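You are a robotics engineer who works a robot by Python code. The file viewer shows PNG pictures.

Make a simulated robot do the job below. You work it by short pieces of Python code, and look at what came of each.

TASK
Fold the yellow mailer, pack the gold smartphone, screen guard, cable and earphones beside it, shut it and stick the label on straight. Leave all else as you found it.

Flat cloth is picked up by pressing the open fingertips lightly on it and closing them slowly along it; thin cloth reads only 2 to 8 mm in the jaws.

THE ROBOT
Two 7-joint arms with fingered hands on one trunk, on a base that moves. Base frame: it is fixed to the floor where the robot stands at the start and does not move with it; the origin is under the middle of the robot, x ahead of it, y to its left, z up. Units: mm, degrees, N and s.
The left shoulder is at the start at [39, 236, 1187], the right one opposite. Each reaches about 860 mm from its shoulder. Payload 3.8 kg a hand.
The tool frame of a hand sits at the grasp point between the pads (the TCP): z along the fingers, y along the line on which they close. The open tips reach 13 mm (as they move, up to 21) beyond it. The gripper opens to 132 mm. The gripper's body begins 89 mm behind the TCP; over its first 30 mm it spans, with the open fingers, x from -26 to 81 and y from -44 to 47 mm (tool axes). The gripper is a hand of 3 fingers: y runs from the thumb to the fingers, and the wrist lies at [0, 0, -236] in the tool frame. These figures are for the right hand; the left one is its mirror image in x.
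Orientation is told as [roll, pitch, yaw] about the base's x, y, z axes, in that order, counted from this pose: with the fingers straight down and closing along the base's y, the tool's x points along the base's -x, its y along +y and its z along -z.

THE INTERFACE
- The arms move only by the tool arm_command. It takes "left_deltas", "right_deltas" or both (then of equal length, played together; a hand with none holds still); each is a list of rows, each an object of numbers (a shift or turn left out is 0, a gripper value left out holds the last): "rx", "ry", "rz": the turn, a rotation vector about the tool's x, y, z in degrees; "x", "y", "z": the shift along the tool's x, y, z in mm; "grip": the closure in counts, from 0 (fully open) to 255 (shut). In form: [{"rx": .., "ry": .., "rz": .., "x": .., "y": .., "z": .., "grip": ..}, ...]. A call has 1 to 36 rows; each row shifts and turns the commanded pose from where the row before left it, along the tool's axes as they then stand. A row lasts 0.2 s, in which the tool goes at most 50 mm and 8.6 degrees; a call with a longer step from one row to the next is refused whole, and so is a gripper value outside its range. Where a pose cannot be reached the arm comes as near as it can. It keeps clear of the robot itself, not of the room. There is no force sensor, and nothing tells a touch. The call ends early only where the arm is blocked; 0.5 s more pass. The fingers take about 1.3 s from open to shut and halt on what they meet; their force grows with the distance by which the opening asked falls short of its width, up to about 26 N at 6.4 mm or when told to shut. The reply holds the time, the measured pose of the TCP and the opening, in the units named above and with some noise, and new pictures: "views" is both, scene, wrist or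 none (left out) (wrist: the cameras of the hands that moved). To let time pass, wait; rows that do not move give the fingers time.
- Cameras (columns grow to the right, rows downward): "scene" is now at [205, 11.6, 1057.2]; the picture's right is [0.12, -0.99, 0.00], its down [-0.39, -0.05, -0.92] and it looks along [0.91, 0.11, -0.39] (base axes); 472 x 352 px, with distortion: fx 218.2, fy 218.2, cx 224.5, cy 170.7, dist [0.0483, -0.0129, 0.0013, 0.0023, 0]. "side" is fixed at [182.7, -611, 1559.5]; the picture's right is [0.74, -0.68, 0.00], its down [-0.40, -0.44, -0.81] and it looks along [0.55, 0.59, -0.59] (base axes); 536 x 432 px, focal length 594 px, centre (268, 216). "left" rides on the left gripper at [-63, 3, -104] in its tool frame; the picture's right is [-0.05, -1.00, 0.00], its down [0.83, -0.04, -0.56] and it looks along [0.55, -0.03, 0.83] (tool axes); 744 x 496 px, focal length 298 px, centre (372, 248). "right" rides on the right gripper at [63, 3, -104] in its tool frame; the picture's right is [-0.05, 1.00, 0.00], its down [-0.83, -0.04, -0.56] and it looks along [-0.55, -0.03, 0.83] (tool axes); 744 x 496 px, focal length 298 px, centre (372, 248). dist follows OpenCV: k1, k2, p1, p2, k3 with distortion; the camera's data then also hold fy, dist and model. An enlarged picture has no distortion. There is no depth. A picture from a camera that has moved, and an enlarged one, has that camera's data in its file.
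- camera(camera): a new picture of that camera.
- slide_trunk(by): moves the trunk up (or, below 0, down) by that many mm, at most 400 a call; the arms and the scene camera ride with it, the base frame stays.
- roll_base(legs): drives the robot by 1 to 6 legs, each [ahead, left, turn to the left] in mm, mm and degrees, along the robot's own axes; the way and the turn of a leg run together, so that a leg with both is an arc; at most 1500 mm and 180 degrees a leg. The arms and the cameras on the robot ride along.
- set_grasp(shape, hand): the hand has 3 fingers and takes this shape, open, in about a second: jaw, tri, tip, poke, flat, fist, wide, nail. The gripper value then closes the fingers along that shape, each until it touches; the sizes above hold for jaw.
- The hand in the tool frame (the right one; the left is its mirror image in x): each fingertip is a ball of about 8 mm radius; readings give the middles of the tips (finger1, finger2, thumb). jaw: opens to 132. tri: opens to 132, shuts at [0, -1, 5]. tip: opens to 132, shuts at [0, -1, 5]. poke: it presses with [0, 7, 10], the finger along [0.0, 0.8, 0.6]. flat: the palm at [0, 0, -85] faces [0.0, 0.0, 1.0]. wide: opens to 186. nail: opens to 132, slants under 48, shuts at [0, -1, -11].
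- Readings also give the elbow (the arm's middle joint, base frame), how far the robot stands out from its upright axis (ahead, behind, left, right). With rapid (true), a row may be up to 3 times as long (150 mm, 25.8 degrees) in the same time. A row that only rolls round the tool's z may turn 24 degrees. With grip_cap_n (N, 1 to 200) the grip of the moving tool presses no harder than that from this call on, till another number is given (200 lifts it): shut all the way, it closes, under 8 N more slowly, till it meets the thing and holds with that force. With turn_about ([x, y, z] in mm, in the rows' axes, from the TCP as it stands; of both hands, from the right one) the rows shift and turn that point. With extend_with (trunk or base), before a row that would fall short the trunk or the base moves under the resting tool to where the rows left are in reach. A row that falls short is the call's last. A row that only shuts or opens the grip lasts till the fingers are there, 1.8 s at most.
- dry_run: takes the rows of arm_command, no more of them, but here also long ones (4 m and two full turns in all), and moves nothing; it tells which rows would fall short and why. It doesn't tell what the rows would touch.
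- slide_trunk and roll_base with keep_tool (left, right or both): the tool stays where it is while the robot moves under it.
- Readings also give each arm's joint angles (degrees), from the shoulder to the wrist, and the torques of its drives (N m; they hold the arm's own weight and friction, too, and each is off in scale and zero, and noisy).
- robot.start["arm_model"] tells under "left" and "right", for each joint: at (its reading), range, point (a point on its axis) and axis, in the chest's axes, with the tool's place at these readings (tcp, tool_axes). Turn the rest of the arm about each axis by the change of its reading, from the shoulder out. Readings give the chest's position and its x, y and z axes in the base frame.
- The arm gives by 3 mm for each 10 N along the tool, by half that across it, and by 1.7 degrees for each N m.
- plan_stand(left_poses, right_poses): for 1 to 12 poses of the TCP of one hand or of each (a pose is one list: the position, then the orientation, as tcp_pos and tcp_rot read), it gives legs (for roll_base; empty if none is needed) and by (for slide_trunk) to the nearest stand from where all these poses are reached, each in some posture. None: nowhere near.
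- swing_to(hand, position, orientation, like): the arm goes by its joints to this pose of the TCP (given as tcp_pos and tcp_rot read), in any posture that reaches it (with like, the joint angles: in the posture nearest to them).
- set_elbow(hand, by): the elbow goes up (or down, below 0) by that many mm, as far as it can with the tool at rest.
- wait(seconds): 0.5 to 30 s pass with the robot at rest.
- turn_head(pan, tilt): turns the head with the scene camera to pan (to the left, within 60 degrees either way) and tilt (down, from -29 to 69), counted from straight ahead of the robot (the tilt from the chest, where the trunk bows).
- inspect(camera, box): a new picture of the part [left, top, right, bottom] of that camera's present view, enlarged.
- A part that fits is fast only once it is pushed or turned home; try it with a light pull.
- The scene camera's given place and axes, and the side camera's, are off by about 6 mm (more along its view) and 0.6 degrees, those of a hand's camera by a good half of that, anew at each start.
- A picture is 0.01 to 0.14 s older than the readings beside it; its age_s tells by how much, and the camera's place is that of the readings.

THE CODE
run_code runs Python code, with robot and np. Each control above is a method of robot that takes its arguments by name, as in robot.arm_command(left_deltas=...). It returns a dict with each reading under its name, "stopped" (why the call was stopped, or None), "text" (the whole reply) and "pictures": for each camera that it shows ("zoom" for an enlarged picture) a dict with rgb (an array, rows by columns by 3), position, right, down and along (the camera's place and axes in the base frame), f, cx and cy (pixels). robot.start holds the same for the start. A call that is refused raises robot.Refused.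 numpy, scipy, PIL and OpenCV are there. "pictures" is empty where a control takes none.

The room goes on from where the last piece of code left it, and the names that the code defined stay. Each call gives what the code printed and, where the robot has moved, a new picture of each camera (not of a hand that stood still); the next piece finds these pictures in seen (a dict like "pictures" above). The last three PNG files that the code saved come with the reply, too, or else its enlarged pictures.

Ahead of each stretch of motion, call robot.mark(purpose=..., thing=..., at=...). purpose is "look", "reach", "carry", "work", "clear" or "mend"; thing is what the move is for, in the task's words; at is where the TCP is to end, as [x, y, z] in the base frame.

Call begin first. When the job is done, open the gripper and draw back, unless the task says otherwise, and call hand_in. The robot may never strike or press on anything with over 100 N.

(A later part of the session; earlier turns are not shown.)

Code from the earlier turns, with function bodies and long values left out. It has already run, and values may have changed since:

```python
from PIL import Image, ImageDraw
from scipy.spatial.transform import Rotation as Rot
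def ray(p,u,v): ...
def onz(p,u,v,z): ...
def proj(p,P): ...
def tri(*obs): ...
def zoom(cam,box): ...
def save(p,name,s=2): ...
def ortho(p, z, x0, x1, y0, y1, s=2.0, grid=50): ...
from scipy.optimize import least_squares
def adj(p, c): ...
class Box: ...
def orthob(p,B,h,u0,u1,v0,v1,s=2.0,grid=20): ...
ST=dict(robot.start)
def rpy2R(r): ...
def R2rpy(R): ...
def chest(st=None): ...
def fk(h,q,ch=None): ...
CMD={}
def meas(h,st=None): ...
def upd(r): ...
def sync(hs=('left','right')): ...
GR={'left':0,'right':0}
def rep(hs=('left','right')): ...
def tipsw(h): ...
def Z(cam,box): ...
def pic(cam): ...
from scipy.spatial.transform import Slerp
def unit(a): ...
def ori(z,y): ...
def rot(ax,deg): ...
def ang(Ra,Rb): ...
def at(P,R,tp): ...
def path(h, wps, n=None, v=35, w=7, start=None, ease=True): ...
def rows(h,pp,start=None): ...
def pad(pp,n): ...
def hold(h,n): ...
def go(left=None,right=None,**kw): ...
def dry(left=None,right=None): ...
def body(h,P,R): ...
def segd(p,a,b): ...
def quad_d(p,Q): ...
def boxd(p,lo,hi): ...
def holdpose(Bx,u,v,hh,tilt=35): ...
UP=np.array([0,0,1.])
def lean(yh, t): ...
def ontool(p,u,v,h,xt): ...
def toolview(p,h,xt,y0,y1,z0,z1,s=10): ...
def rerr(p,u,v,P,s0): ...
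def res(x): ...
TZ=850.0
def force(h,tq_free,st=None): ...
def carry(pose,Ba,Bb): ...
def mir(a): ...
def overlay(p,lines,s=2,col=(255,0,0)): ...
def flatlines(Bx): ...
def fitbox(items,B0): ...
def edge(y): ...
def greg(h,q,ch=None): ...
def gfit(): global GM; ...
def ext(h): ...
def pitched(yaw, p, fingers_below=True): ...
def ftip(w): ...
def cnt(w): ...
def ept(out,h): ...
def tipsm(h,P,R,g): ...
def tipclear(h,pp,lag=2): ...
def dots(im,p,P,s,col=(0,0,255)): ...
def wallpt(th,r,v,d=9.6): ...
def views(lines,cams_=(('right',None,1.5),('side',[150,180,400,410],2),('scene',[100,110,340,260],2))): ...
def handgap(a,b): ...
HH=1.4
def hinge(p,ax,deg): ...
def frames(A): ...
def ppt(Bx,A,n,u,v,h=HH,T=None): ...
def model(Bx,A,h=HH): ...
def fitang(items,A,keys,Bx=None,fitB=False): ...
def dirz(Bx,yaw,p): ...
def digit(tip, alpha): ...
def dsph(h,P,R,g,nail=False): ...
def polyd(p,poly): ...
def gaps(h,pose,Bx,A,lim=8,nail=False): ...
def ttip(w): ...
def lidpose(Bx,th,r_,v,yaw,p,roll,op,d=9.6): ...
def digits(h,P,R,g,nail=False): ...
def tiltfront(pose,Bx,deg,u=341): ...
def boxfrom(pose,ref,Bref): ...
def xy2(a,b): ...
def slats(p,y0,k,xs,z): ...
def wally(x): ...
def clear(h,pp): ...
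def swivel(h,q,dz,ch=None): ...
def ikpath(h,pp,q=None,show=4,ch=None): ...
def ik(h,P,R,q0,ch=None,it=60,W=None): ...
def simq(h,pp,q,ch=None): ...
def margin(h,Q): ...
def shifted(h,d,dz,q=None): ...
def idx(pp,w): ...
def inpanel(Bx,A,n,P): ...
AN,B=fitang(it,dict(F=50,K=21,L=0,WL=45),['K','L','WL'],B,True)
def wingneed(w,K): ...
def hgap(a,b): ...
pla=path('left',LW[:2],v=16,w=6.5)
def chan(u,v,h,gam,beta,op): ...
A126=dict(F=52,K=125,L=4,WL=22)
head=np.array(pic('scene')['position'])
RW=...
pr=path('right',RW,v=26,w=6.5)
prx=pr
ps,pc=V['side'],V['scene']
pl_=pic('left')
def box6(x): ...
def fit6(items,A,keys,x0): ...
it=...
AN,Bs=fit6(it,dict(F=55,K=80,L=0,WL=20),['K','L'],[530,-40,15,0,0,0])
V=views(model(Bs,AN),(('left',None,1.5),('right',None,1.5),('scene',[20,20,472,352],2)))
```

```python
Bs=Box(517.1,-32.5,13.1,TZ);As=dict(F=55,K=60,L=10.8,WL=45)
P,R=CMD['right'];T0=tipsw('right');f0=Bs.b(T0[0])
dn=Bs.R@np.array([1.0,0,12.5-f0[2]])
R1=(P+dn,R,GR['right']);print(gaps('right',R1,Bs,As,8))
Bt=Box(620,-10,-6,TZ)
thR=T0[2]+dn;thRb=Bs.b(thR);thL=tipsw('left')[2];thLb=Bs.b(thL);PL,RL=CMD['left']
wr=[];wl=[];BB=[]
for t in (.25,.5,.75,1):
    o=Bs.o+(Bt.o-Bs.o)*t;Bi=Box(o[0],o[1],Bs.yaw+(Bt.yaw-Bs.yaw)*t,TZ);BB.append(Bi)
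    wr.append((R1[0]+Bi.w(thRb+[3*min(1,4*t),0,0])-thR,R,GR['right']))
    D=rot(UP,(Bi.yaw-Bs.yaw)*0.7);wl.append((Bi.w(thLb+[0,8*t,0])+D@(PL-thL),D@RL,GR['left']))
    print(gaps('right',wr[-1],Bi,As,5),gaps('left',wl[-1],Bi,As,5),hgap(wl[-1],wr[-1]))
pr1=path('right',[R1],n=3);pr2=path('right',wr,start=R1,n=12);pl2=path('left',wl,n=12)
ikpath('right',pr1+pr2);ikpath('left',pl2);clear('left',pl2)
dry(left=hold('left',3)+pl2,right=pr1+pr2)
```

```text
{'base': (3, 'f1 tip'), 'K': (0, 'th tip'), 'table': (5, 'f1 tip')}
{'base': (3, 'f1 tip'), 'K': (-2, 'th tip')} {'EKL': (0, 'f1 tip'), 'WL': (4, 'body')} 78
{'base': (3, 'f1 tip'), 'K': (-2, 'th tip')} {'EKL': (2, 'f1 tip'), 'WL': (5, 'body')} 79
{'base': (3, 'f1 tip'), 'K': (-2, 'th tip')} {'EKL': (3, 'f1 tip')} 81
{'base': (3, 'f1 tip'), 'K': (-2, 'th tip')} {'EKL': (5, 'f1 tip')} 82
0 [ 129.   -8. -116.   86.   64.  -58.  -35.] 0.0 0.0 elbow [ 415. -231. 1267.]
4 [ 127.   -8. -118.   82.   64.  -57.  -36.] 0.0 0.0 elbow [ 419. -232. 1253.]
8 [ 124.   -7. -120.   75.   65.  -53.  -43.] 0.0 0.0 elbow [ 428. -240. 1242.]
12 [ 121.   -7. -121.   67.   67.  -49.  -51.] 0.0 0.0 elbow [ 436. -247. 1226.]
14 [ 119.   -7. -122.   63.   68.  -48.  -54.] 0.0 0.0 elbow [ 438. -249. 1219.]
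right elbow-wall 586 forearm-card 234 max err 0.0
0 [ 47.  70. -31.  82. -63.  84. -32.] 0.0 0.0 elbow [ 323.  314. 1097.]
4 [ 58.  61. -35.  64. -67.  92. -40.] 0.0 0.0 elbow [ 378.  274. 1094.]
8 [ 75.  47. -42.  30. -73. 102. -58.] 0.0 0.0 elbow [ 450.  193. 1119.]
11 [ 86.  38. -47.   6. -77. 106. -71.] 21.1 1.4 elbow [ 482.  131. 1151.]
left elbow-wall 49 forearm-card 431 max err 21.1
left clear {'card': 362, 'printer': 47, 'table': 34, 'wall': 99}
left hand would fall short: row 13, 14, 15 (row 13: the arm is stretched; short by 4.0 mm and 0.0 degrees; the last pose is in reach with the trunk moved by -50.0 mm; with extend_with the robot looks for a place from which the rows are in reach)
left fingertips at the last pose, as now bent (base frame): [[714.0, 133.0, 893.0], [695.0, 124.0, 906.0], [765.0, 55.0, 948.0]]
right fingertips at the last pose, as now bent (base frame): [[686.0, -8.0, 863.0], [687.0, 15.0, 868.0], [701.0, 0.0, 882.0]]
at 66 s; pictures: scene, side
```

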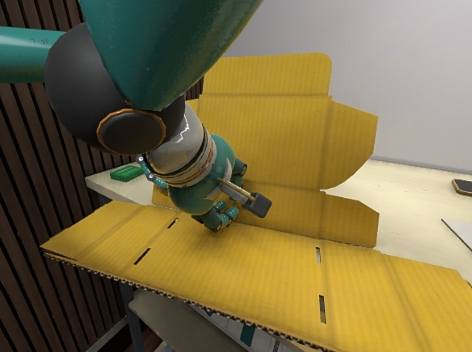

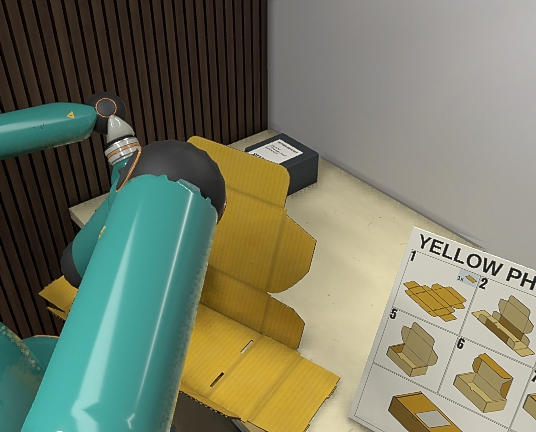

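```python
Bt=Box(614,-10,-5,TZ);wr=[];wl=[]
for t in (.25,.5,.75,1):
    o=Bs.o+(Bt.o-Bs.o)*t;Bi=Box(o[0],o[1],Bs.yaw+(Bt.yaw-Bs.yaw)*t,TZ)
    wr.append((R1[0]+Bi.w(thRb+[3*min(1,4*t),0,0])-thR,R,GR['right']))
    D=rot(UP,3*t);wl.append((Bi.w(thLb+[-2*t,16*t,2*t])+D@(PL-thL),D@RL,GR['left']))
    print(gaps('left',wl[-1],Bi,As,12),hgap(wl[-1],wr[-1]))
pr2=path('right',wr,start=R1,n=12);pl2=path('left',wl,n=12)
Q,E,em=simq('left',pl2,ST['left_joint angles']);print(em,np.round(Q[-1]))
assert em<1
robot.mark(purpose='mend',thing='yellow mailer, back onto the table',at=list(wr[-1][0]))
r=go(left=hold('left',3)+pl2,right=pr1+pr2)
V=views(model(Bt,As),(('scene',[60,0,440,330],2),('side',[130,100,410,420],2)))
```

```text
{'L': (4, 'th mid'), 'EKL': (5, 'f1 tip'), 'WL': (4, 'th prox')} 79
{'L': (2, 'th mid'), 'EKL': (11, 'f1 tip'), 'WL': (2, 'th mid')} 81
{'L': (1, 'th mid'), 'WL': (1, 'th mid')} 84
{'L': (0, 'th mid'), 'WL': (0, 'th mid')} 86
0.005000524397247622 [ 67.  54. -38.  47. -71.  91. -40.]
left tcp [716.5  95.6 928.7] rpy [-31.3, 29.9, 39.2] err [-0.1 -0.4  1.1] rot err [-0.2 -0.1  0.2] w 89.4
   tips [[-12.0, 52.4, 5.3], [12.0, 51.3, 5.2], [-0.3, -53.2, 4.4]] q [67.4, 53.5, -38.1, 46.6, -70.4, 91.1, -40.1] elbow [418.2, 233.1, 1103.8] tq [15.84, 10.38, 6.21, 2.77, 0.62, 0.06, 0.16]
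right tcp [684.3   2.3 876.7] rpy [-44.7, -11.4, 87.6] err [ 0.6 -0.   0.6] rot err [0.1 0.1 0.1] w 3.9
   tips [[12.3, 9.9, 4.7], [-12.4, 11.6, 5.0], [0.1, -12.4, 3.5]] q [118.8, -6.8, -120.8, 63.8, 67.5, -48.3, -53.8] elbow [436.4, -251.9, 1216.7] tq [14.51, 7.21, 3.75, -3.92, -0.58, -0.24, 0.13]
at 70 s; pictures: scene, right, left, side, a.png, b.png
```

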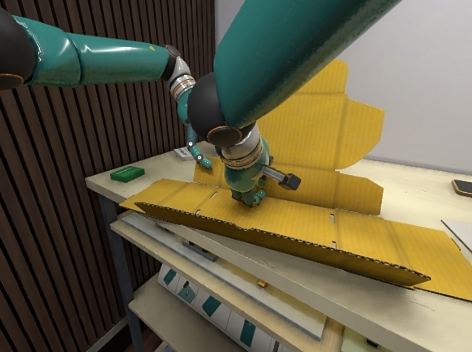

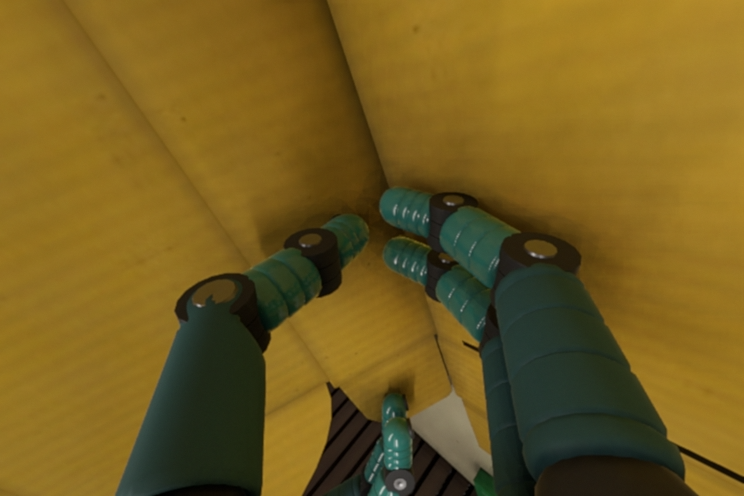

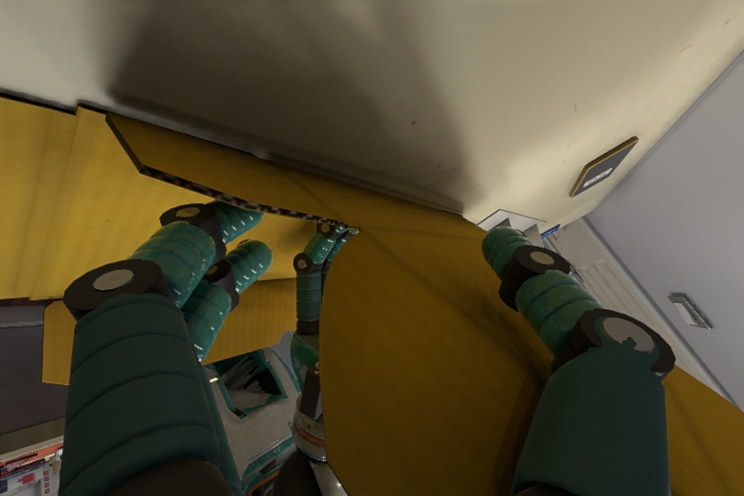

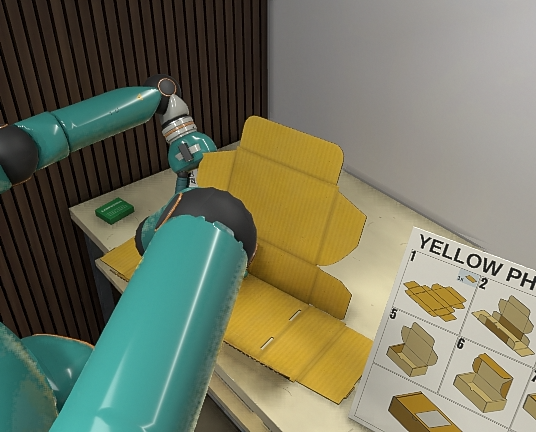

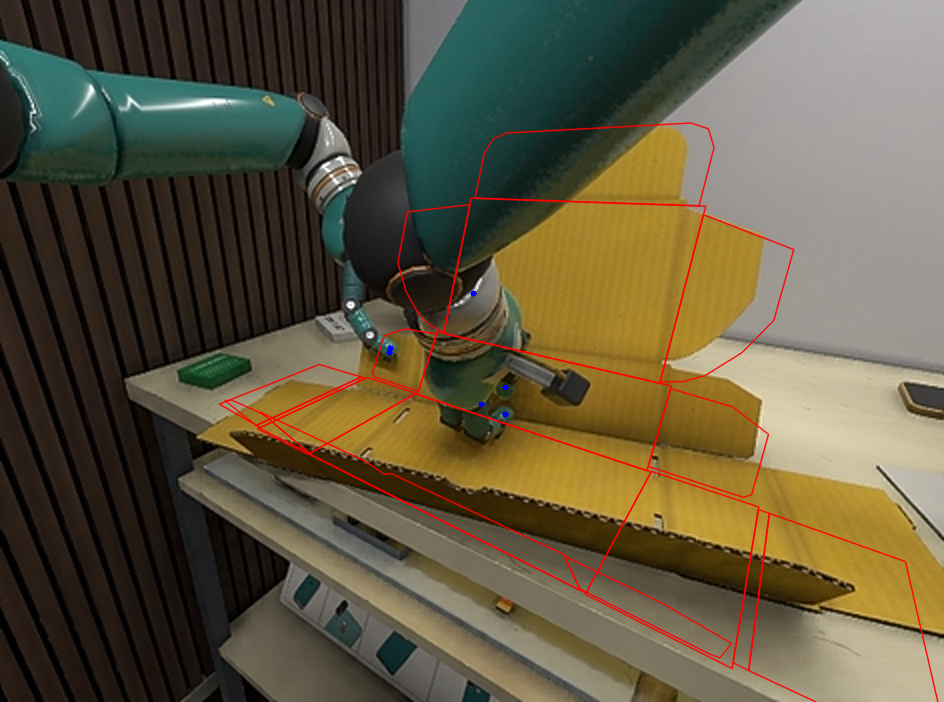

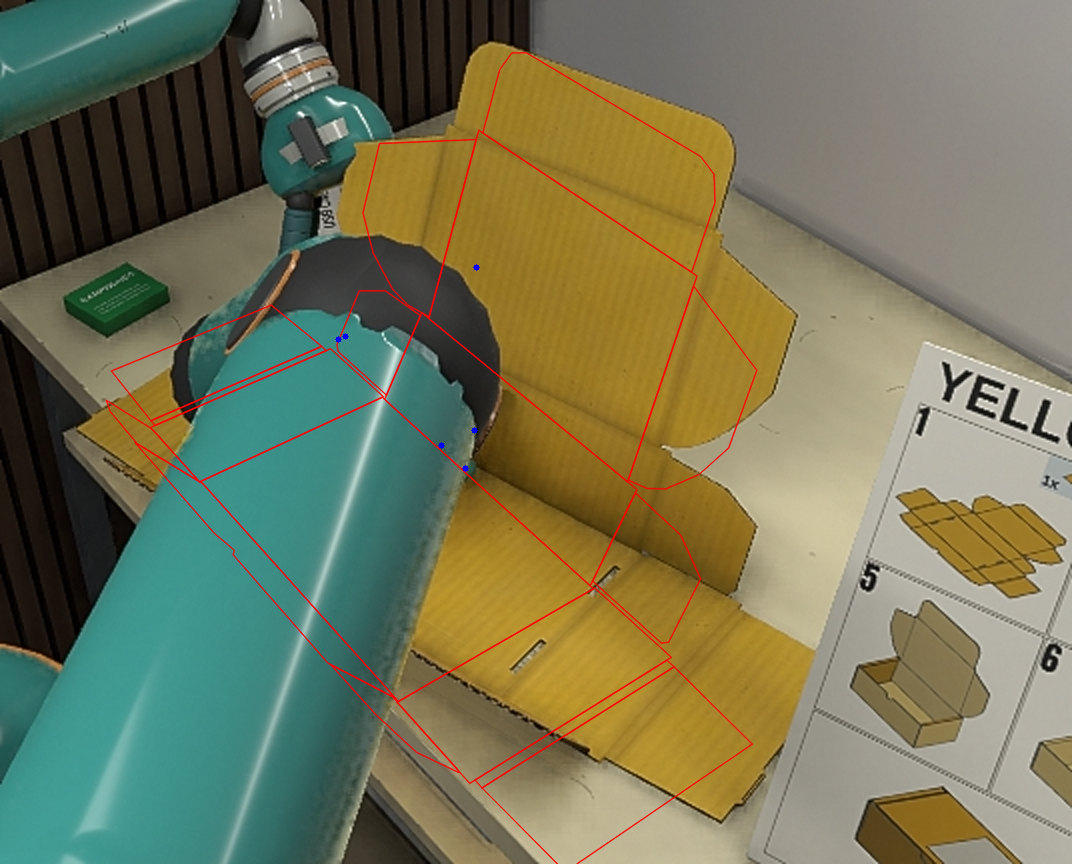

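```python
ps,pc=V['side'],V['scene'];pl_=pic('left')
it=[(ps,723/2,820/2,('S2R',-65.5,-259.3,2.8)),(ps,511/2,670/2,('base',-52.3,-107.5,2.8)),(ps,616/2,566/2,('base',52.3,-107.5,2.8)),(ps,742/2,604/2,('SR',72,-185.7,2.8)),(ps,601/2,760/2,('SR',-72,-185.7,2.8)),(ps,77/2,430/2,('S2L',-65.5,259.3,2.8)),
(ps,756/2,525/2,('EKR',122,-180,2.8)),(ps,796/2,316/2,('WR',251,-165,2.8)),(ps,774/2,392/2,('WR',201,-165,2.8)),(ps,356/2,143/2,('WL',251,165,2.8)),(ps,447/2,125/2,('L',279,104.5,2.8)),
(pc,765/2,238/2,('WR',251,-165,2.8)),(pc,761/2,400/2,('EKR',122,-180,2.8)),(pc,196/2,436/2,('S2L',-65.5,259.3,2.8)),(pc,884/2,489/2,('S2R',65.5,-259.3,2.8)),(pc,853/2,588/2,('EFR',-122,-180,1.4)),(pc,230/2,434/2,('EFL',-122,180,1.4))]
AN,B=fitang(it,As,['K','L','WL','F'],Box(620,-10,13,TZ),True)
for h in ('left','right'): print(h,np.round(B.b(tipsw(h))).tolist(),gaps(h,(*meas(h),GR[h]),B,AN,8))
print(np.round(B.w([[65,-261,0],[-65,-261,0],[-71,116,0],[-65,261,0]])))
V=views(model(B,AN),(('scene',[60,0,472,330],2),('left',None,1.3)))
```

```text
{'K': np.float64(64.5), 'L': np.float64(3.2), 'WL': np.float64(16.6), 'F': np.float64(54.1), 'x': np.float64(627.9), 'y': np.float64(-31.2), 'yaw': np.float64(9.7)} [ 0.5  0.8  0.  -0.1  0.2 -0.1  0.1  0.1  0.5 -0.1 -0.5 -0.6  0.6  0.8
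  0.5  0.1 -0.4  1.5 -0.2 -0.5 -0.1  0.8 -0.7 -0.1 -0.3  0.1  0.5  0.3
 -1.2  0.4 -0.5  0.2  0.2 -0.1]
left [[83.0, 144.0, 45.0], [66.0, 133.0, 58.0], [143.0, 75.0, 99.0]] {'L': (7, 'th prox'), 'EKL': (-1, 'f1 tip'), 'WL': (-17, 'body')}
right [[55.0, 15.0, 14.0], [60.0, 39.0, 18.0], [72.0, 20.0, 33.0]] {'base': (3, 'f1 tip'), 'K': (3, 'th tip'), 'table': (6, 'f1 tip')}
[[ 736. -278.  850.]
 [ 608. -299.  850.]
 [ 538.   71.  850.]
 [ 520.  215.  850.]]
at 70 s; pictures: a.png, b.png
```

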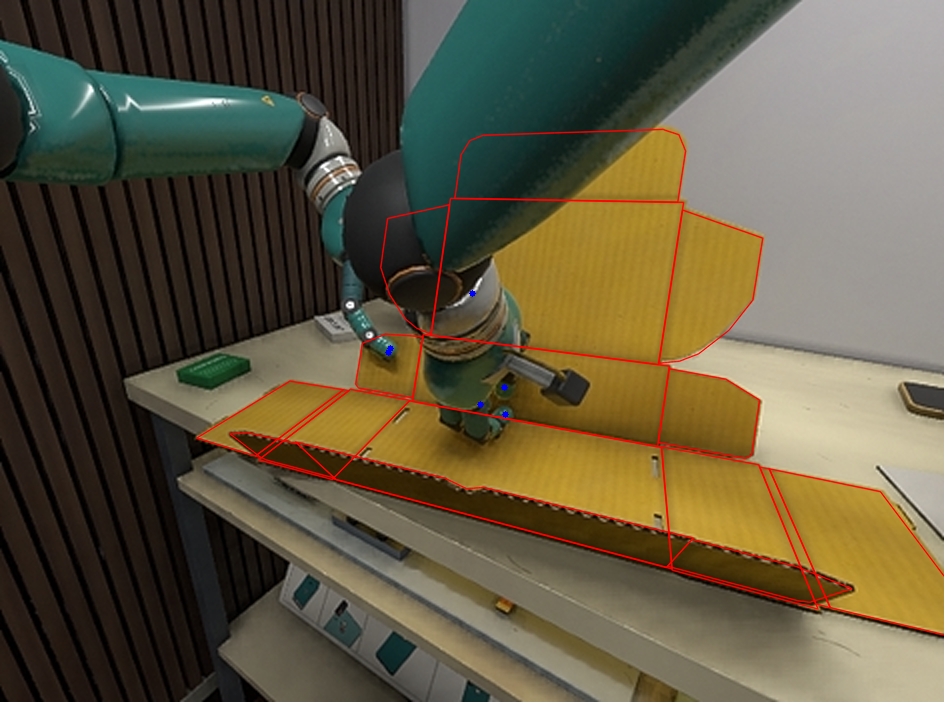

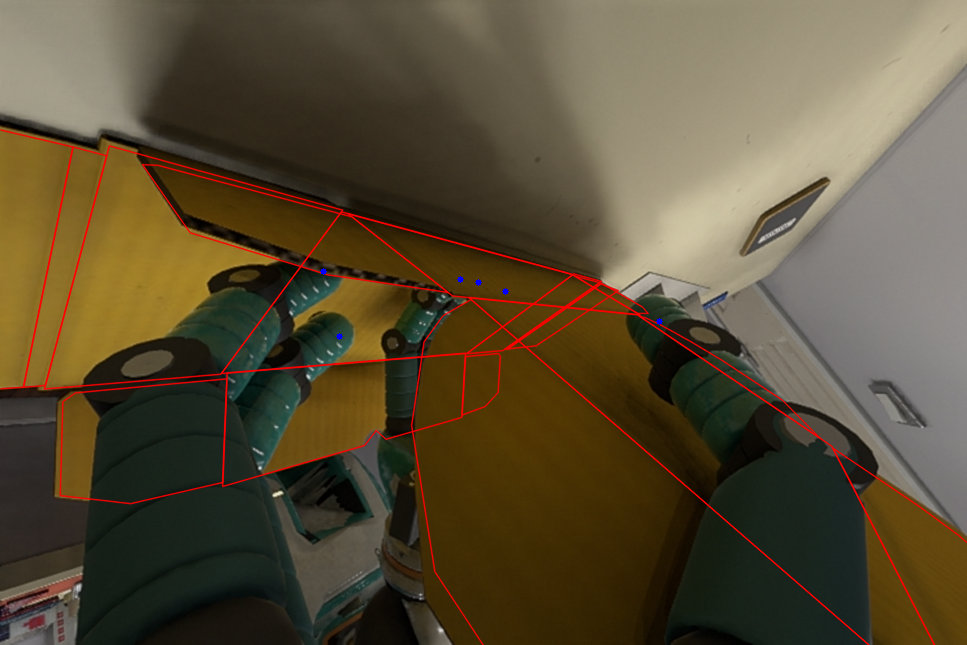

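```python
def lidpinch(Bx,th,r_,v,a,dl,g):
    t=np.radians(th);rh=np.array([np.cos(t),0,np.sin(t)]);n=np.array([np.sin(t),0,-np.cos(t)]);a,dl=np.radians([a,dl])
    z=(np.array([0,-1,0])*np.cos(a)-rh*np.sin(a))*np.cos(dl)+n*np.sin(dl)
    R=Bx.R@ori(z,-n);return (*at(Bx.w(np.array([71,v,HH])+rh*r_),R,[0,0,4.5]),g)
LP=[(66,126,90,14,14),(80,125,90,14,12),(95,121,90,14,6),(110,118,90,14,0),(125,116,90,14,-6),(140,114,90,14,-12),(150,112,90,14,-16)]
LW=[lidpinch(B,*a,255) for a in LP]
for a,w in zip(LP,LW): print(a[0],gaps('left',w,B,dict(F=54,K=a[0]-2,L=4,WL=12),8))
O1=lidpinch(B,66,126,92,14,14,cnt(50))
Ps,Rs=CMD['left']
mid=(O1[0]*.55+Ps*.45+B.R@[0,14,0],Slerp([0,1],Rot.from_matrix([Rs,O1[1]]))(.5).as_matrix(),cnt(80))
pl0=path('left',[mid,O1],v=16,w=7)
print([gaps('left',a,B,AN,4) for a in pl0])
pl1=path('left',LW,start=O1,v=14,w=6)
Q,E,em=simq('left',pl0+pl1,ST['left_joint angles']);print([round(wally(e[0])-e[1]-50) for e in E[::3]],em,margin('left',Q),np.round(Q[::3,3]),np.round(Q[-1]));clear('left',pl0+pl1)
```

```text
66 {'L': (-2, 'th tip'), 'WL': (2, 'th dist')}
80 {'L': (-2, 'th tip'), 'WL': (2, 'th dist')}
95 {'L': (-2, 'th tip'), 'WL': (4, 'th dist')}
110 {'L': (-2, 'th tip'), 'WL': (4, 'f1 dist')}
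125 {'L': (-2, 'th tip'), 'WL': (2, 'f2 prox')}
140 {'L': (-2, 'th tip'), 'WL': (-6, 'f2 prox')}
150 {'L': (-2, 'th tip'), 'WL': (-8, 'f2 prox')}
[{'EKL': (2, 'f1 tip'), 'WL': (-12, 'body')}, {'WL': (-6, 'body')}, {'WL': (0, 'body')}, {}, {}, {}, {}, {}, {}, {}, {}, {}, {}, {}]
[137, 144, 140, 123, 108, 104, 84, 78, 76, 75, 76] 0.0175344180076918 (20, 6) [44. 36. 34. 42. 52. 55. 69. 76. 81. 86. 90.] [ 19.  56.  -6.  91. -58.  69. -46.]
left clear {'card': 357, 'printer': 81, 'table': 24, 'wall': 44}
at 70 s; pictures: none, as the robot has not moved
```

```python
Rp=pitched(B.yaw,62)
pr=path('right',[(B.w([15,5,70]),Slerp([0,1],Rot.from_matrix([CMD['right'][1],Rp]))(.4).as_matrix(),cnt(4)),(B.w([-60,-105,108]),Rp,cnt(20)),(B.w([-112,-205,100]),Rp,cnt(34))],v=26)
print([gaps('right',a,B,AN,10) for a in pr]);print([gaps('right',pr[-1],B,dict(F=54,K=K,L=4),25) for K in (120,135,150)])
ikpath('right',pr);clear('right',pr)
d=dry(left=pl0,right=pr)
assert 'every row' in d['text']
robot.mark(purpose='reach',thing='yellow mailer lid',at=list(O1[0]))
r=go(left=pl0,right=pr)
V=views(model(B,AN),(('left',None,1.5),('side',[130,100,410,420],2)))
```

```text
[{}, {}, {}, {}, {}, {}, {}, {}, {}, {}, {}, {}, {}, {}, {}]
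[{}, {}, {}]
0 [ 121.   -4. -120.   69.   69.  -49.  -55.] 0.0 0.0 elbow [ 439. -255. 1239.]
4 [ 130.    8. -115.   88.   77.  -49.  -64.] 0.0 0.0 elbow [ 444. -299. 1309.]
8 [ 134.   24. -117.  107.   80.  -47.  -73.] 0.0 0.0 elbow [ 444. -377. 1363.]
12 [ 136.   36. -122.  124.   69.  -46.  -66.] 0.0 0.0 elbow [ 437. -442. 1382.]
14 [ 135.   40. -124.  129.   64.  -46.  -63.] 0.0 0.0 elbow [ 434. -469. 1382.]
right elbow-wall 611 forearm-card 229 max err 0.0
right clear {'card': 89, 'printer': 207, 'table': 18, 'wall': 373}
every row is in reach
left fingertips at the last pose, as now bent (base frame): [[682.0, 61.0, 975.0], [694.0, 57.0, 996.0], [779.0, 101.0, 949.0]]
right fingertips at the last pose, as now bent (base frame): [[549.0, -265.0, 941.0], [544.0, -241.0, 941.0], [565.0, -250.0, 953.0]]
left tcp [732.6  84.2 968.8] rpy [47.2, 62.4, 158.1] err [0.9 0.1 0.9] rot err [ 0.1 -0.   0.2] w 50.1
   tips [[-11.8, 33.2, 4.9], [11.9, 32.6, 4.8], [0.2, -33.9, 3.7]] q [51.8, 56.9, -26.7, 56.5, -45.7, 73.9, 26.1] elbow [367.9, 267.3, 1059.5] tq [14.01, 11.91, 6.9, 2.76, 0.77, 0.06, 0.15]
right tcp [ 553.8 -252.3  951.2] rpy [-28.2, 0.0, 99.8] err [ 1.8 -0.1  1.2] rot err [ 0.  -0.2  0.1] w 32.4
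   tips [[12.0, 25.0, 5.1], [-11.9, 25.1, 5.8], [-0.3, -27.6, 4.8]] q [135.7, 40.6, -123.7, 129.5, 64.0, -46.5, -63.7] elbow [433.9, -474.7, 1378.1] tq [12.81, 3.43, 4.2, -1.77, -0.21, -0.28, 0.09]
at 74 s; pictures: scene, right, left, side, a.png, b.png
```

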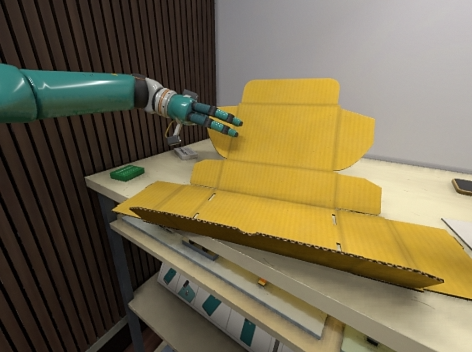

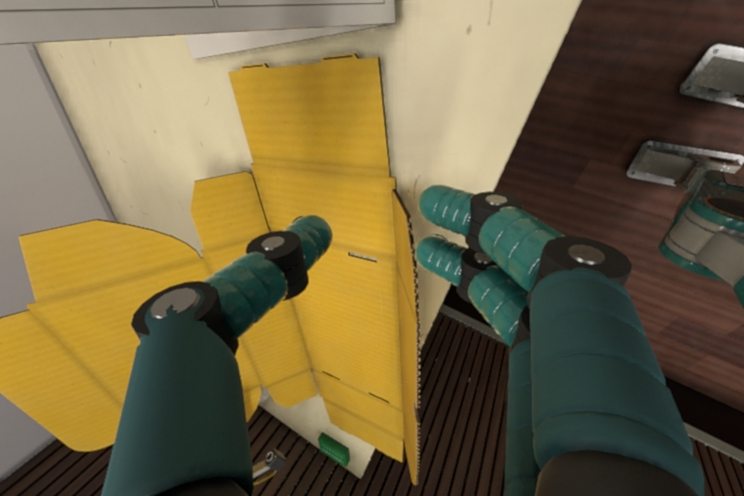

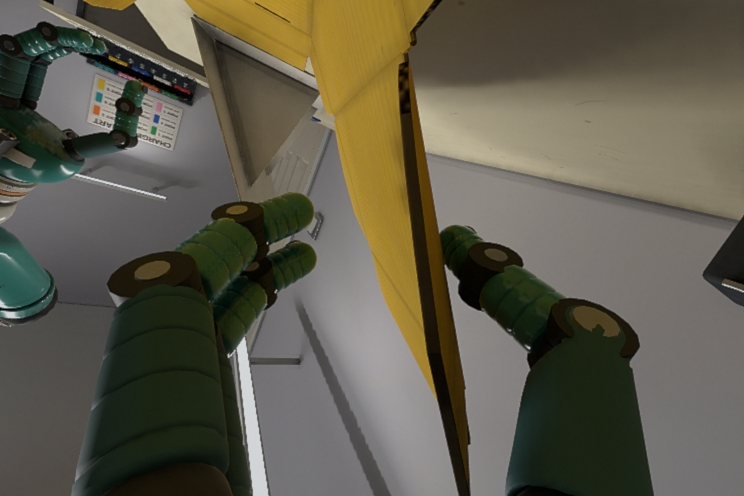

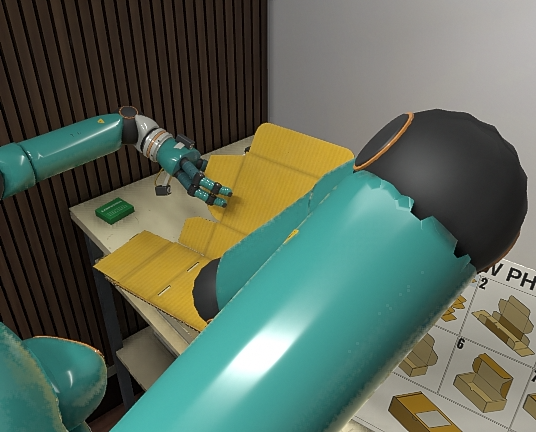

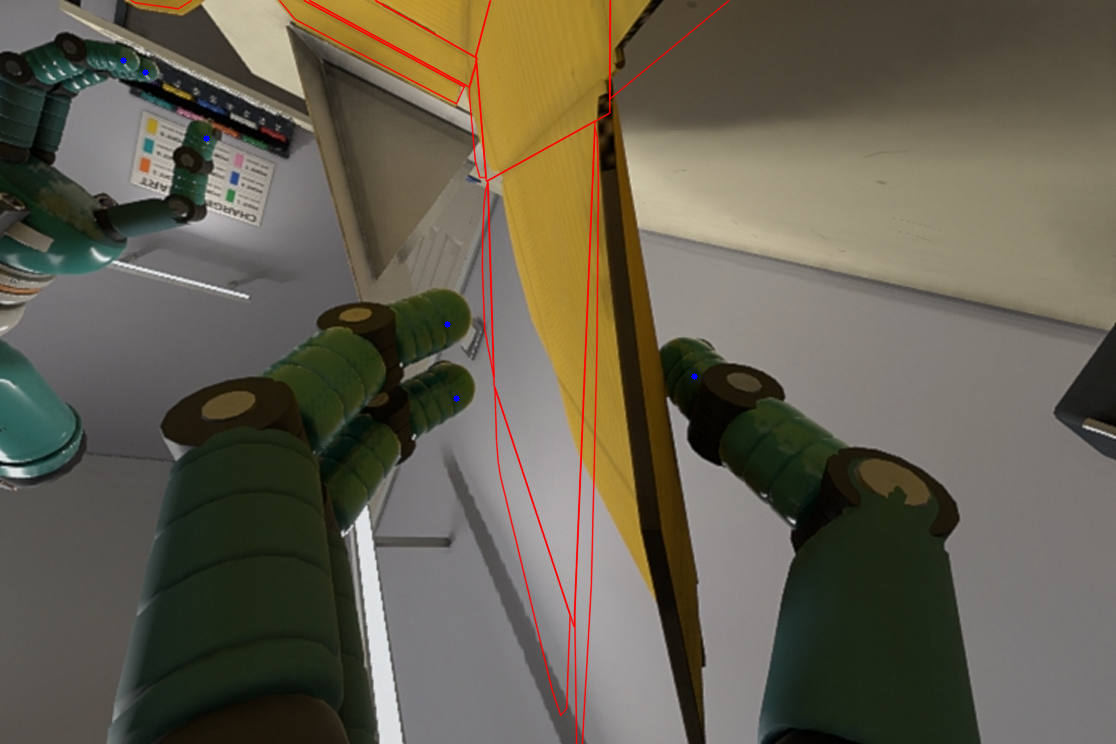

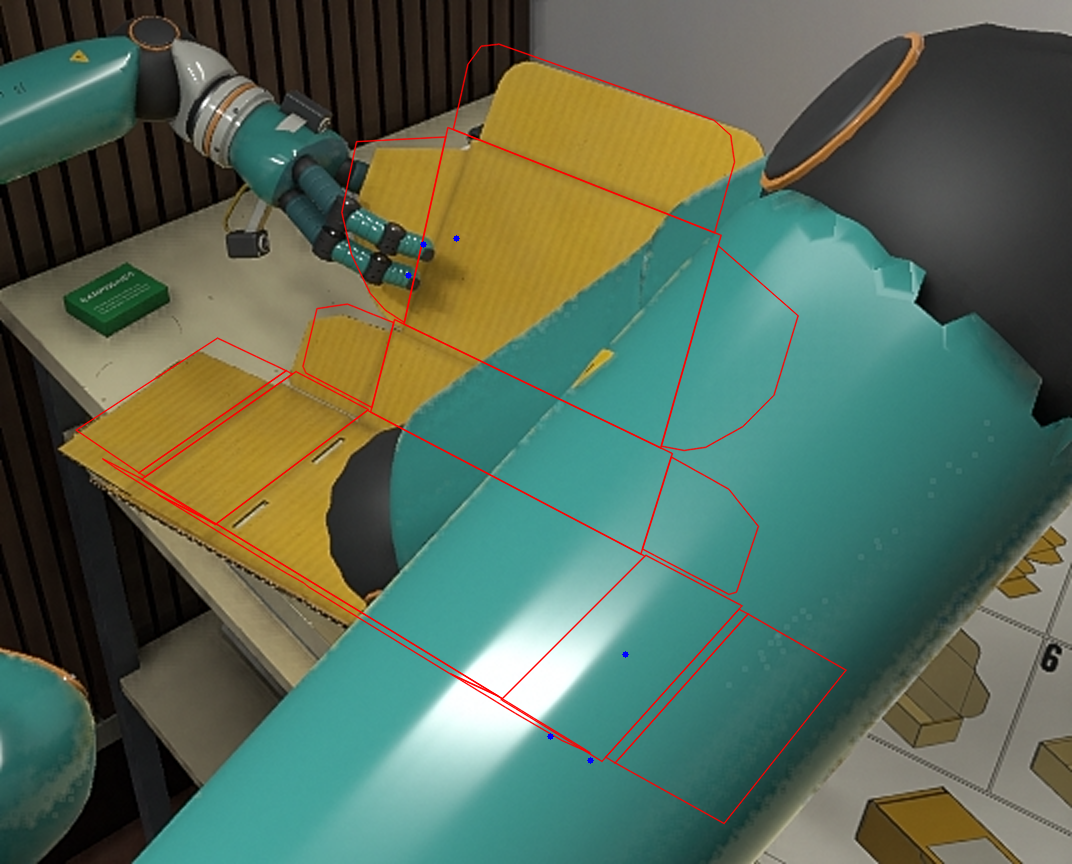

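```python
pc=Z('scene',[100,60,472,310]);pr_=pic('right');ps=V['side']
save(pc,'a.png',2.3);save(pr_,'b.png',1.5)
```

```text
at 74 s; pictures: a.png, b.png
```

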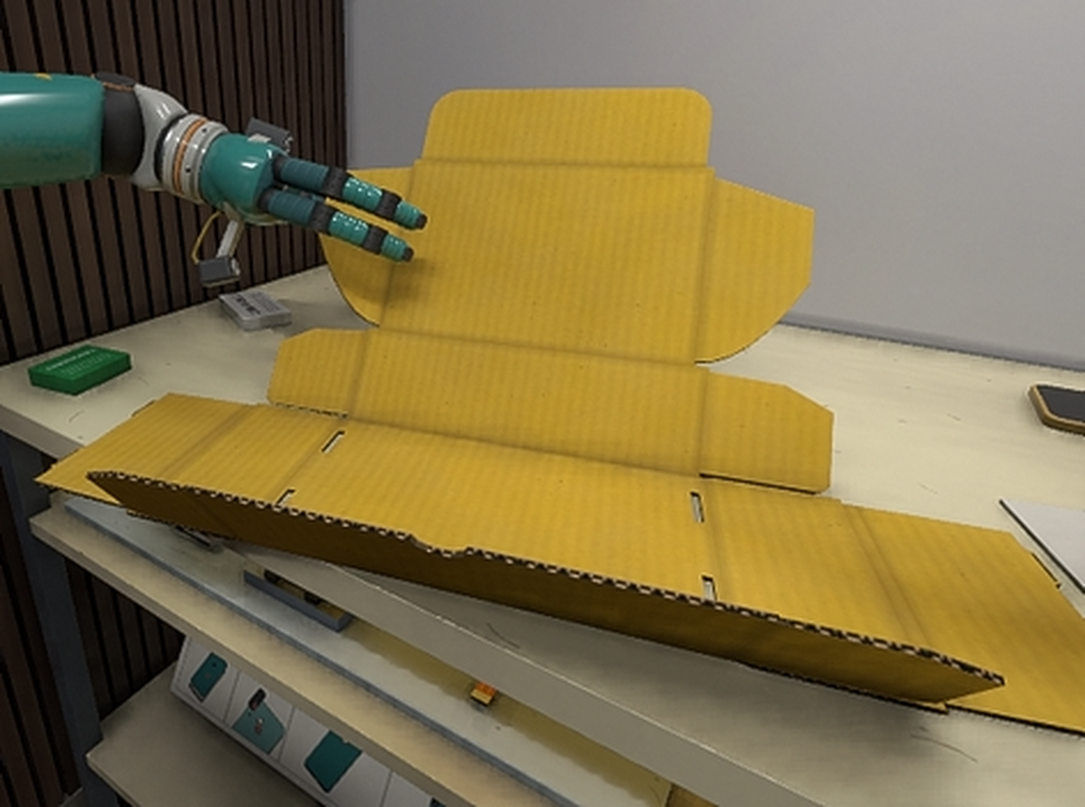

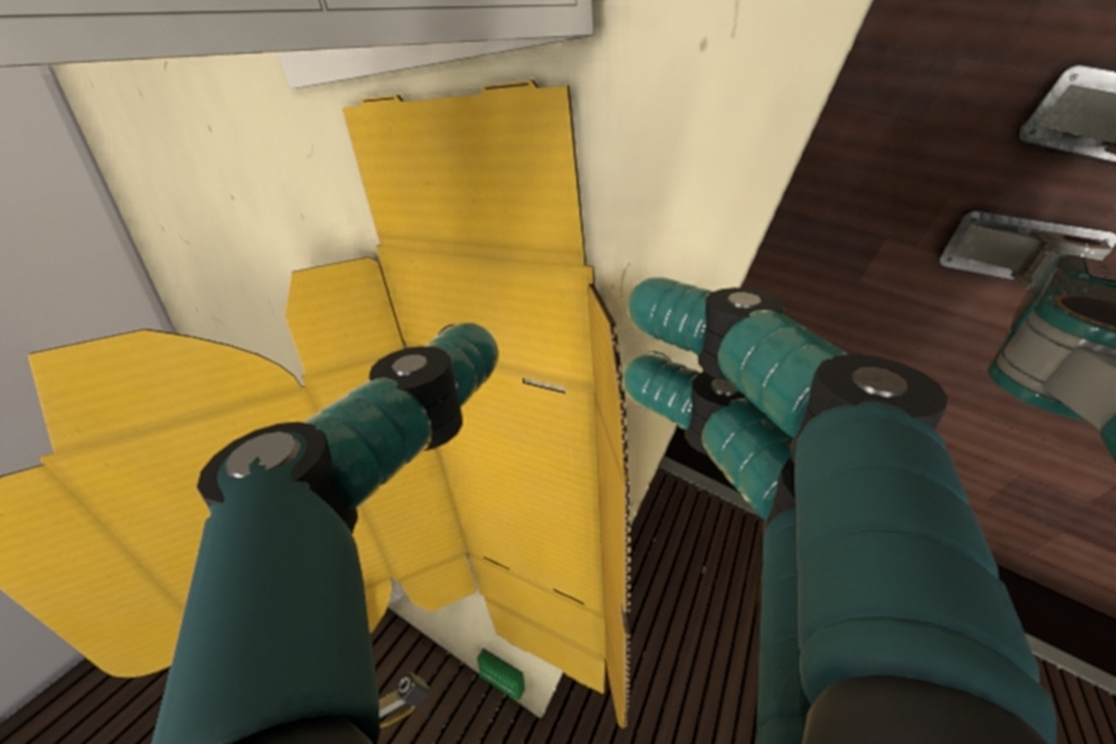

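```python
def I(p,s,*L): return [(p,a/s,b/s,c) for a,b,c in L]
it=I(pc,2.3,(35,480,('S2L',-65.5,259.3,2.8)),(166,394,('S2L',65.5,259.3,2.8)),(1011,532,('S2R',65.5,-259.3,2.8)),(832,412,('EKR',122,-180,2.8)),(813,210,('WR',251,-165,2.8)),(811,283,('WR',201,-165,2.8)),(415,160,('L',279,104.5,2.8)),(1003,683,('EFR',-122,-180,1.4)),(87,475,('EFL',-122,180,1.4)),(282,341,('EKL',122,180,2.8)))
it+=I(pr_,1.5,(344,109,('S2R',65.5,-259.3,2.8)),(567,86,('S2R',-65.5,-259.3,2.8)),(29,354,('WR',251,-165,2.8)),(292,271,('EKR',122,-180,2.8)))
it+=I(ps,2,(59,448,('S2L',-65.5,259.3,2.8)),(201,352,('S2L',65.5,259.3,2.8)),(377,149,('WL',251,165,2.8)),(468,148,('L',279,104.5,2.8)))
AN,B=fitang(it,AN,['K','L','WL','F'],B,True)
print(np.round(B.b(tipsw('left'))).tolist(),gaps('left',(*meas('left'),GR['left']),B,AN,20))
print(np.round(B.w([[65,-261,0],[-65,-261,0],[-71,116,0],[0,116,0]])))
```

```text
{'K': np.float64(49.3), 'L': np.float64(5.8), 'WL': np.float64(18.9), 'F': np.float64(53.9), 'x': np.float64(619.3), 'y': np.float64(-39.1), 'yaw': np.float64(12.3)} [ 1.5  0.2  2.3 -0.2  0.6  0.2  1.   0.5  1.9  0.5  0.7  1.   0.6 -0.
  2.2 -0.2  1.9  0.8  0.7  0.7 -0.1  1.8 -1.4  1.8  2.4  2.6  1.   2.3
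  0.3  1.2 -1.   0.3 -0.2  1.2  1.5 -2.9]
[[102.0, 88.0, 118.0], [112.0, 82.0, 139.0], [169.0, 100.0, 106.0]] {'L': (4, 'th tip'), 'WL': (5, 'th dist')}
[[ 738. -280.  850.]
 [ 611. -308.  850.]
 [ 525.   59.  850.]
 [ 595.   74.  850.]]
at 74 s; pictures: none, as the robot has not moved
```

```python
LP=[(57,130,91,14,14),(70,130,91,14,13),(82,129,91,14,11),(95,125,91,15,6),(110,122,91,16,0),(125,120,91,17,-6),(140,118,91,18,-14),(157,116,91,20,-22)]
LW=[lidpinch(B,*a,255) for a in LP]
for a,w in zip(LP,LW): print(a[0],gaps('left',w,B,dict(F=54,K=a[0]-4,L=9,WL=12),10))
pl0=path('left',[LW[0]],n=3);pl0=[(a,b,255) for a,b,c in pl0]+[LW[0]]*2
pl1=path('left',LW[1:],start=LW[0],v=14,w=6)
Q,E,em=simq('left',pl0+pl1,ST['left_joint angles']);print([round(wally(e[0])-e[1]-50) for e in E[::3]],em,margin('left',Q));clear('left',pl0+pl1)
print([gaps('right',(*CMD['right'],GR['right']),B,dict(F=54,K=K,L=8),25) for K in (120,135,155)])
k=idx(pl1,LW[4]);print(k,len(pl1))
robot.mark(purpose='work',thing='yellow mailer back wall and lid',at=list(LW[-1][0]))
r=go(left=pl0,grip_cap_n=5)
r=go(left=pl1[:k]);print(ext('left'))
V=views(model(B,dict(F=54,K=103,L=9,WL=19)),(('scene',[100,0,472,310],2.2),('right',None,1.3)))
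```

```text
57 {'L': (-3, 'f2 tip'), 'WL': (2, 'th dist')}
70 {'L': (-3, 'f2 tip'), 'WL': (3, 'th dist')}
82 {'L': (-3, 'f2 tip'), 'WL': (3, 'th dist')}
95 {'L': (-2, 'f2 tip'), 'WL': (4, 'th dist')}
110 {'L': (-2, 'f2 tip'), 'WL': (4, 'f1 dist')}
125 {'L': (-2, 'f2 tip'), 'WL': (-1, 'f2 prox')}
140 {'L': (-2, 'f2 tip'), 'WL': (-10, 'f2 prox')}
157 {'L': (-2, 'th tip'), 'EFL': (9, 'f2 mid'), 'WL': (-9, 'f1 prox')}
[104, 108, 90, 71, 65, 63, 61, 58] 0.08262423666624637 (37, 4)
left clear {'card': 352, 'printer': 95, 'table': 20, 'wall': 58}
[{}, {}, {}]
9 19
left tcp [737.5  82.9 963.6] rpy [55.5, 54.8, 167.9] err [ 0.2 -1.1  1.7] rot err [-0.  -0.3  0.3] w 13.2
   tips [[-12.6, 14.5, 5.1], [11.5, 15.4, 4.9], [-0.3, -15.5, 3.7]] q [53.8, 56.2, -29.1, 53.5, -45.2, 74.7, 33.9] elbow [373.6, 262.6, 1058.8] tq [13.92, 11.86, 6.86, 3.35, 0.88, 0.02, 0.18]
left tcp [638.7  60.8 976.2] rpy [-45.4, 69.2, 61.5] err [-0.7 -2.   4.1] rot err [-0.1 -0.3  0.1] w 0.0
   tips [[-12.3, 9.0, 5.1], [12.0, 6.5, 5.2], [-0.3, -8.7, 4.0]] q [27.5, 61.7, -11.2, 87.9, -46.1, 62.1, -2.1] elbow [268.2, 312.4, 1023.1] tq [8.12, 12.24, 6.14, 2.05, -0.17, 0.15, 0.16]
[ 1.2 -2.8  4.1]
at 77 s; pictures: scene, left, side, a.png, b.png
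```

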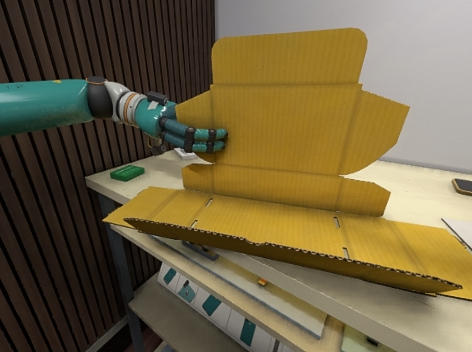

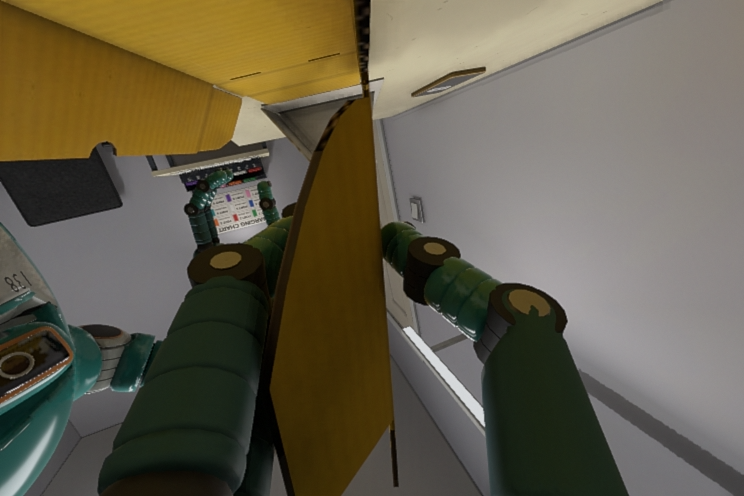

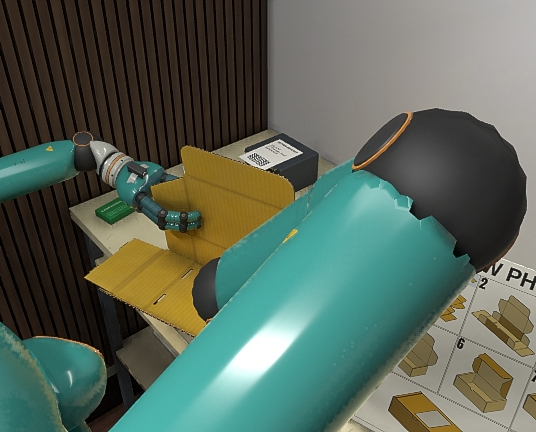

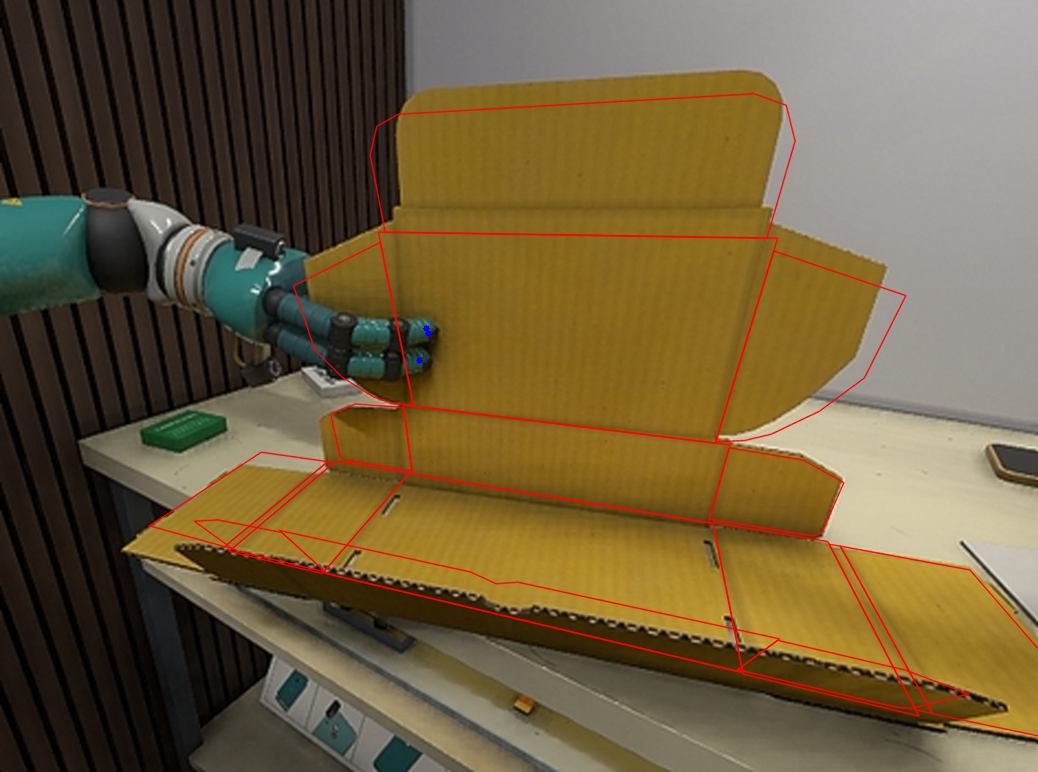

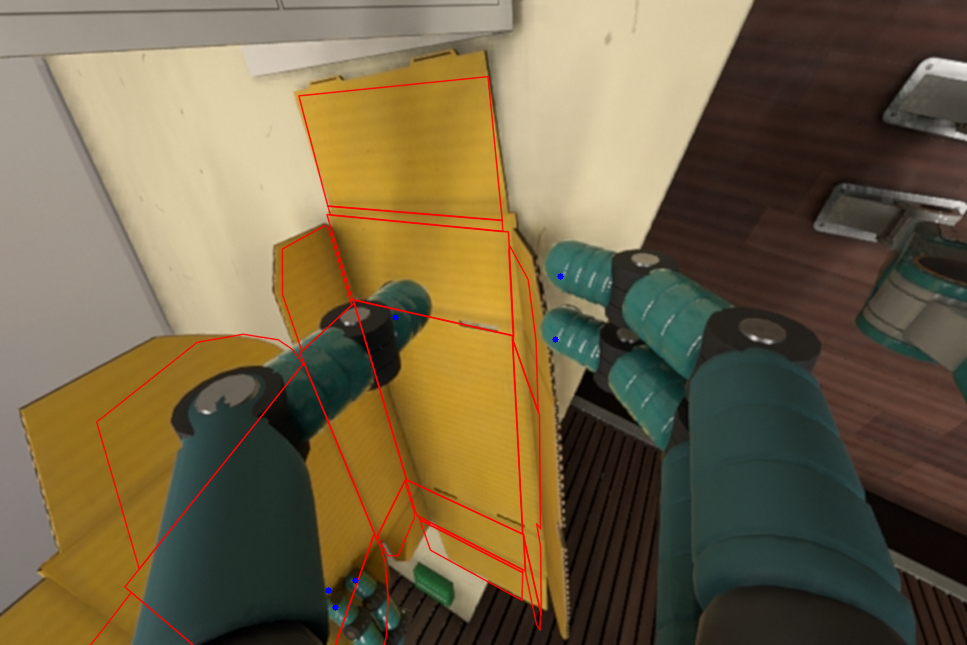

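```python
pc,pr_=V['scene'],V['right'];ps=Z('side',[70,130,310,330])
it=I(pc,2.2,(122,550,('S2L',-65.5,259.3,2.8)),(241,464,('S2L',65.5,259.3,2.8)),(975,567,('S2R',65.5,-259.3,2.8)),(841,481,('EKR',122,-180,2.8)),(886,267,('WR',251,-165,2.8)),(855,360,('WR',201,-165,2.8)),(394,207,('L',279,104.5,2.8)),(772,208,('L',279,-104.5,2.8)),(1007,708,('EFR',-122,-180,1.4)),(175,547,('EFL',-122,180,1.4)),(320,421,('EKL',122,180,2.8)))
it+=I(pr_,1.3,(295,92,('S2R',65.5,-259.3,2.8)),(485,51,('S2R',-65.5,-259.3,2.8)),(20,409,('WR',251,-165,1.4)),(273,245,('EKR',122,-180,1.4)))
AN,B=fitang(it,dict(F=54,K=100,L=3,WL=19),['K','L','F'],B,True)
print(inpanel(B,AN,'L',tipsw('left').mean(0)),np.round(B.w([[65,-261,0],[-65,-261,0],[-71,116,0],[0,116,0]])))
print('card foot',onz(pr_,253/1.3,77/1.3,853),onz(pr_,512/1.3,31/1.3,853))
Image.fromarray(overlay(ps,model(B,AN),2)).save('a.png')
```

```text
{'K': np.float64(91.7), 'L': np.float64(4.3), 'F': np.float64(55.7), 'x': np.float64(605.2), 'y': np.float64(-47.6), 'yaw': np.float64(15.8)} [ 0.6  0.5 -0.1  0.7 -1.   0.5  1.2 -1.1  0.3  0.2  0.4 -1.1  2.1  1.4
 -0.3  1.1  1.7 -0.2  1.3  0.2  0.4 -0.2  0.8  1.4 -0.3  1.3  1.1 -1.2
  1.   1.6]
[194.5  90.6   5. ] [[ 739. -281.  850.]
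 [ 614. -316.  850.]
 [ 505.   45.  850.]
 [ 574.   64.  850.]]
card foot [ 775.36897792 -283.31514028  853.        ] [ 600.32780703 -324.34133498  853.        ]
at 77 s; pictures: a.png
```

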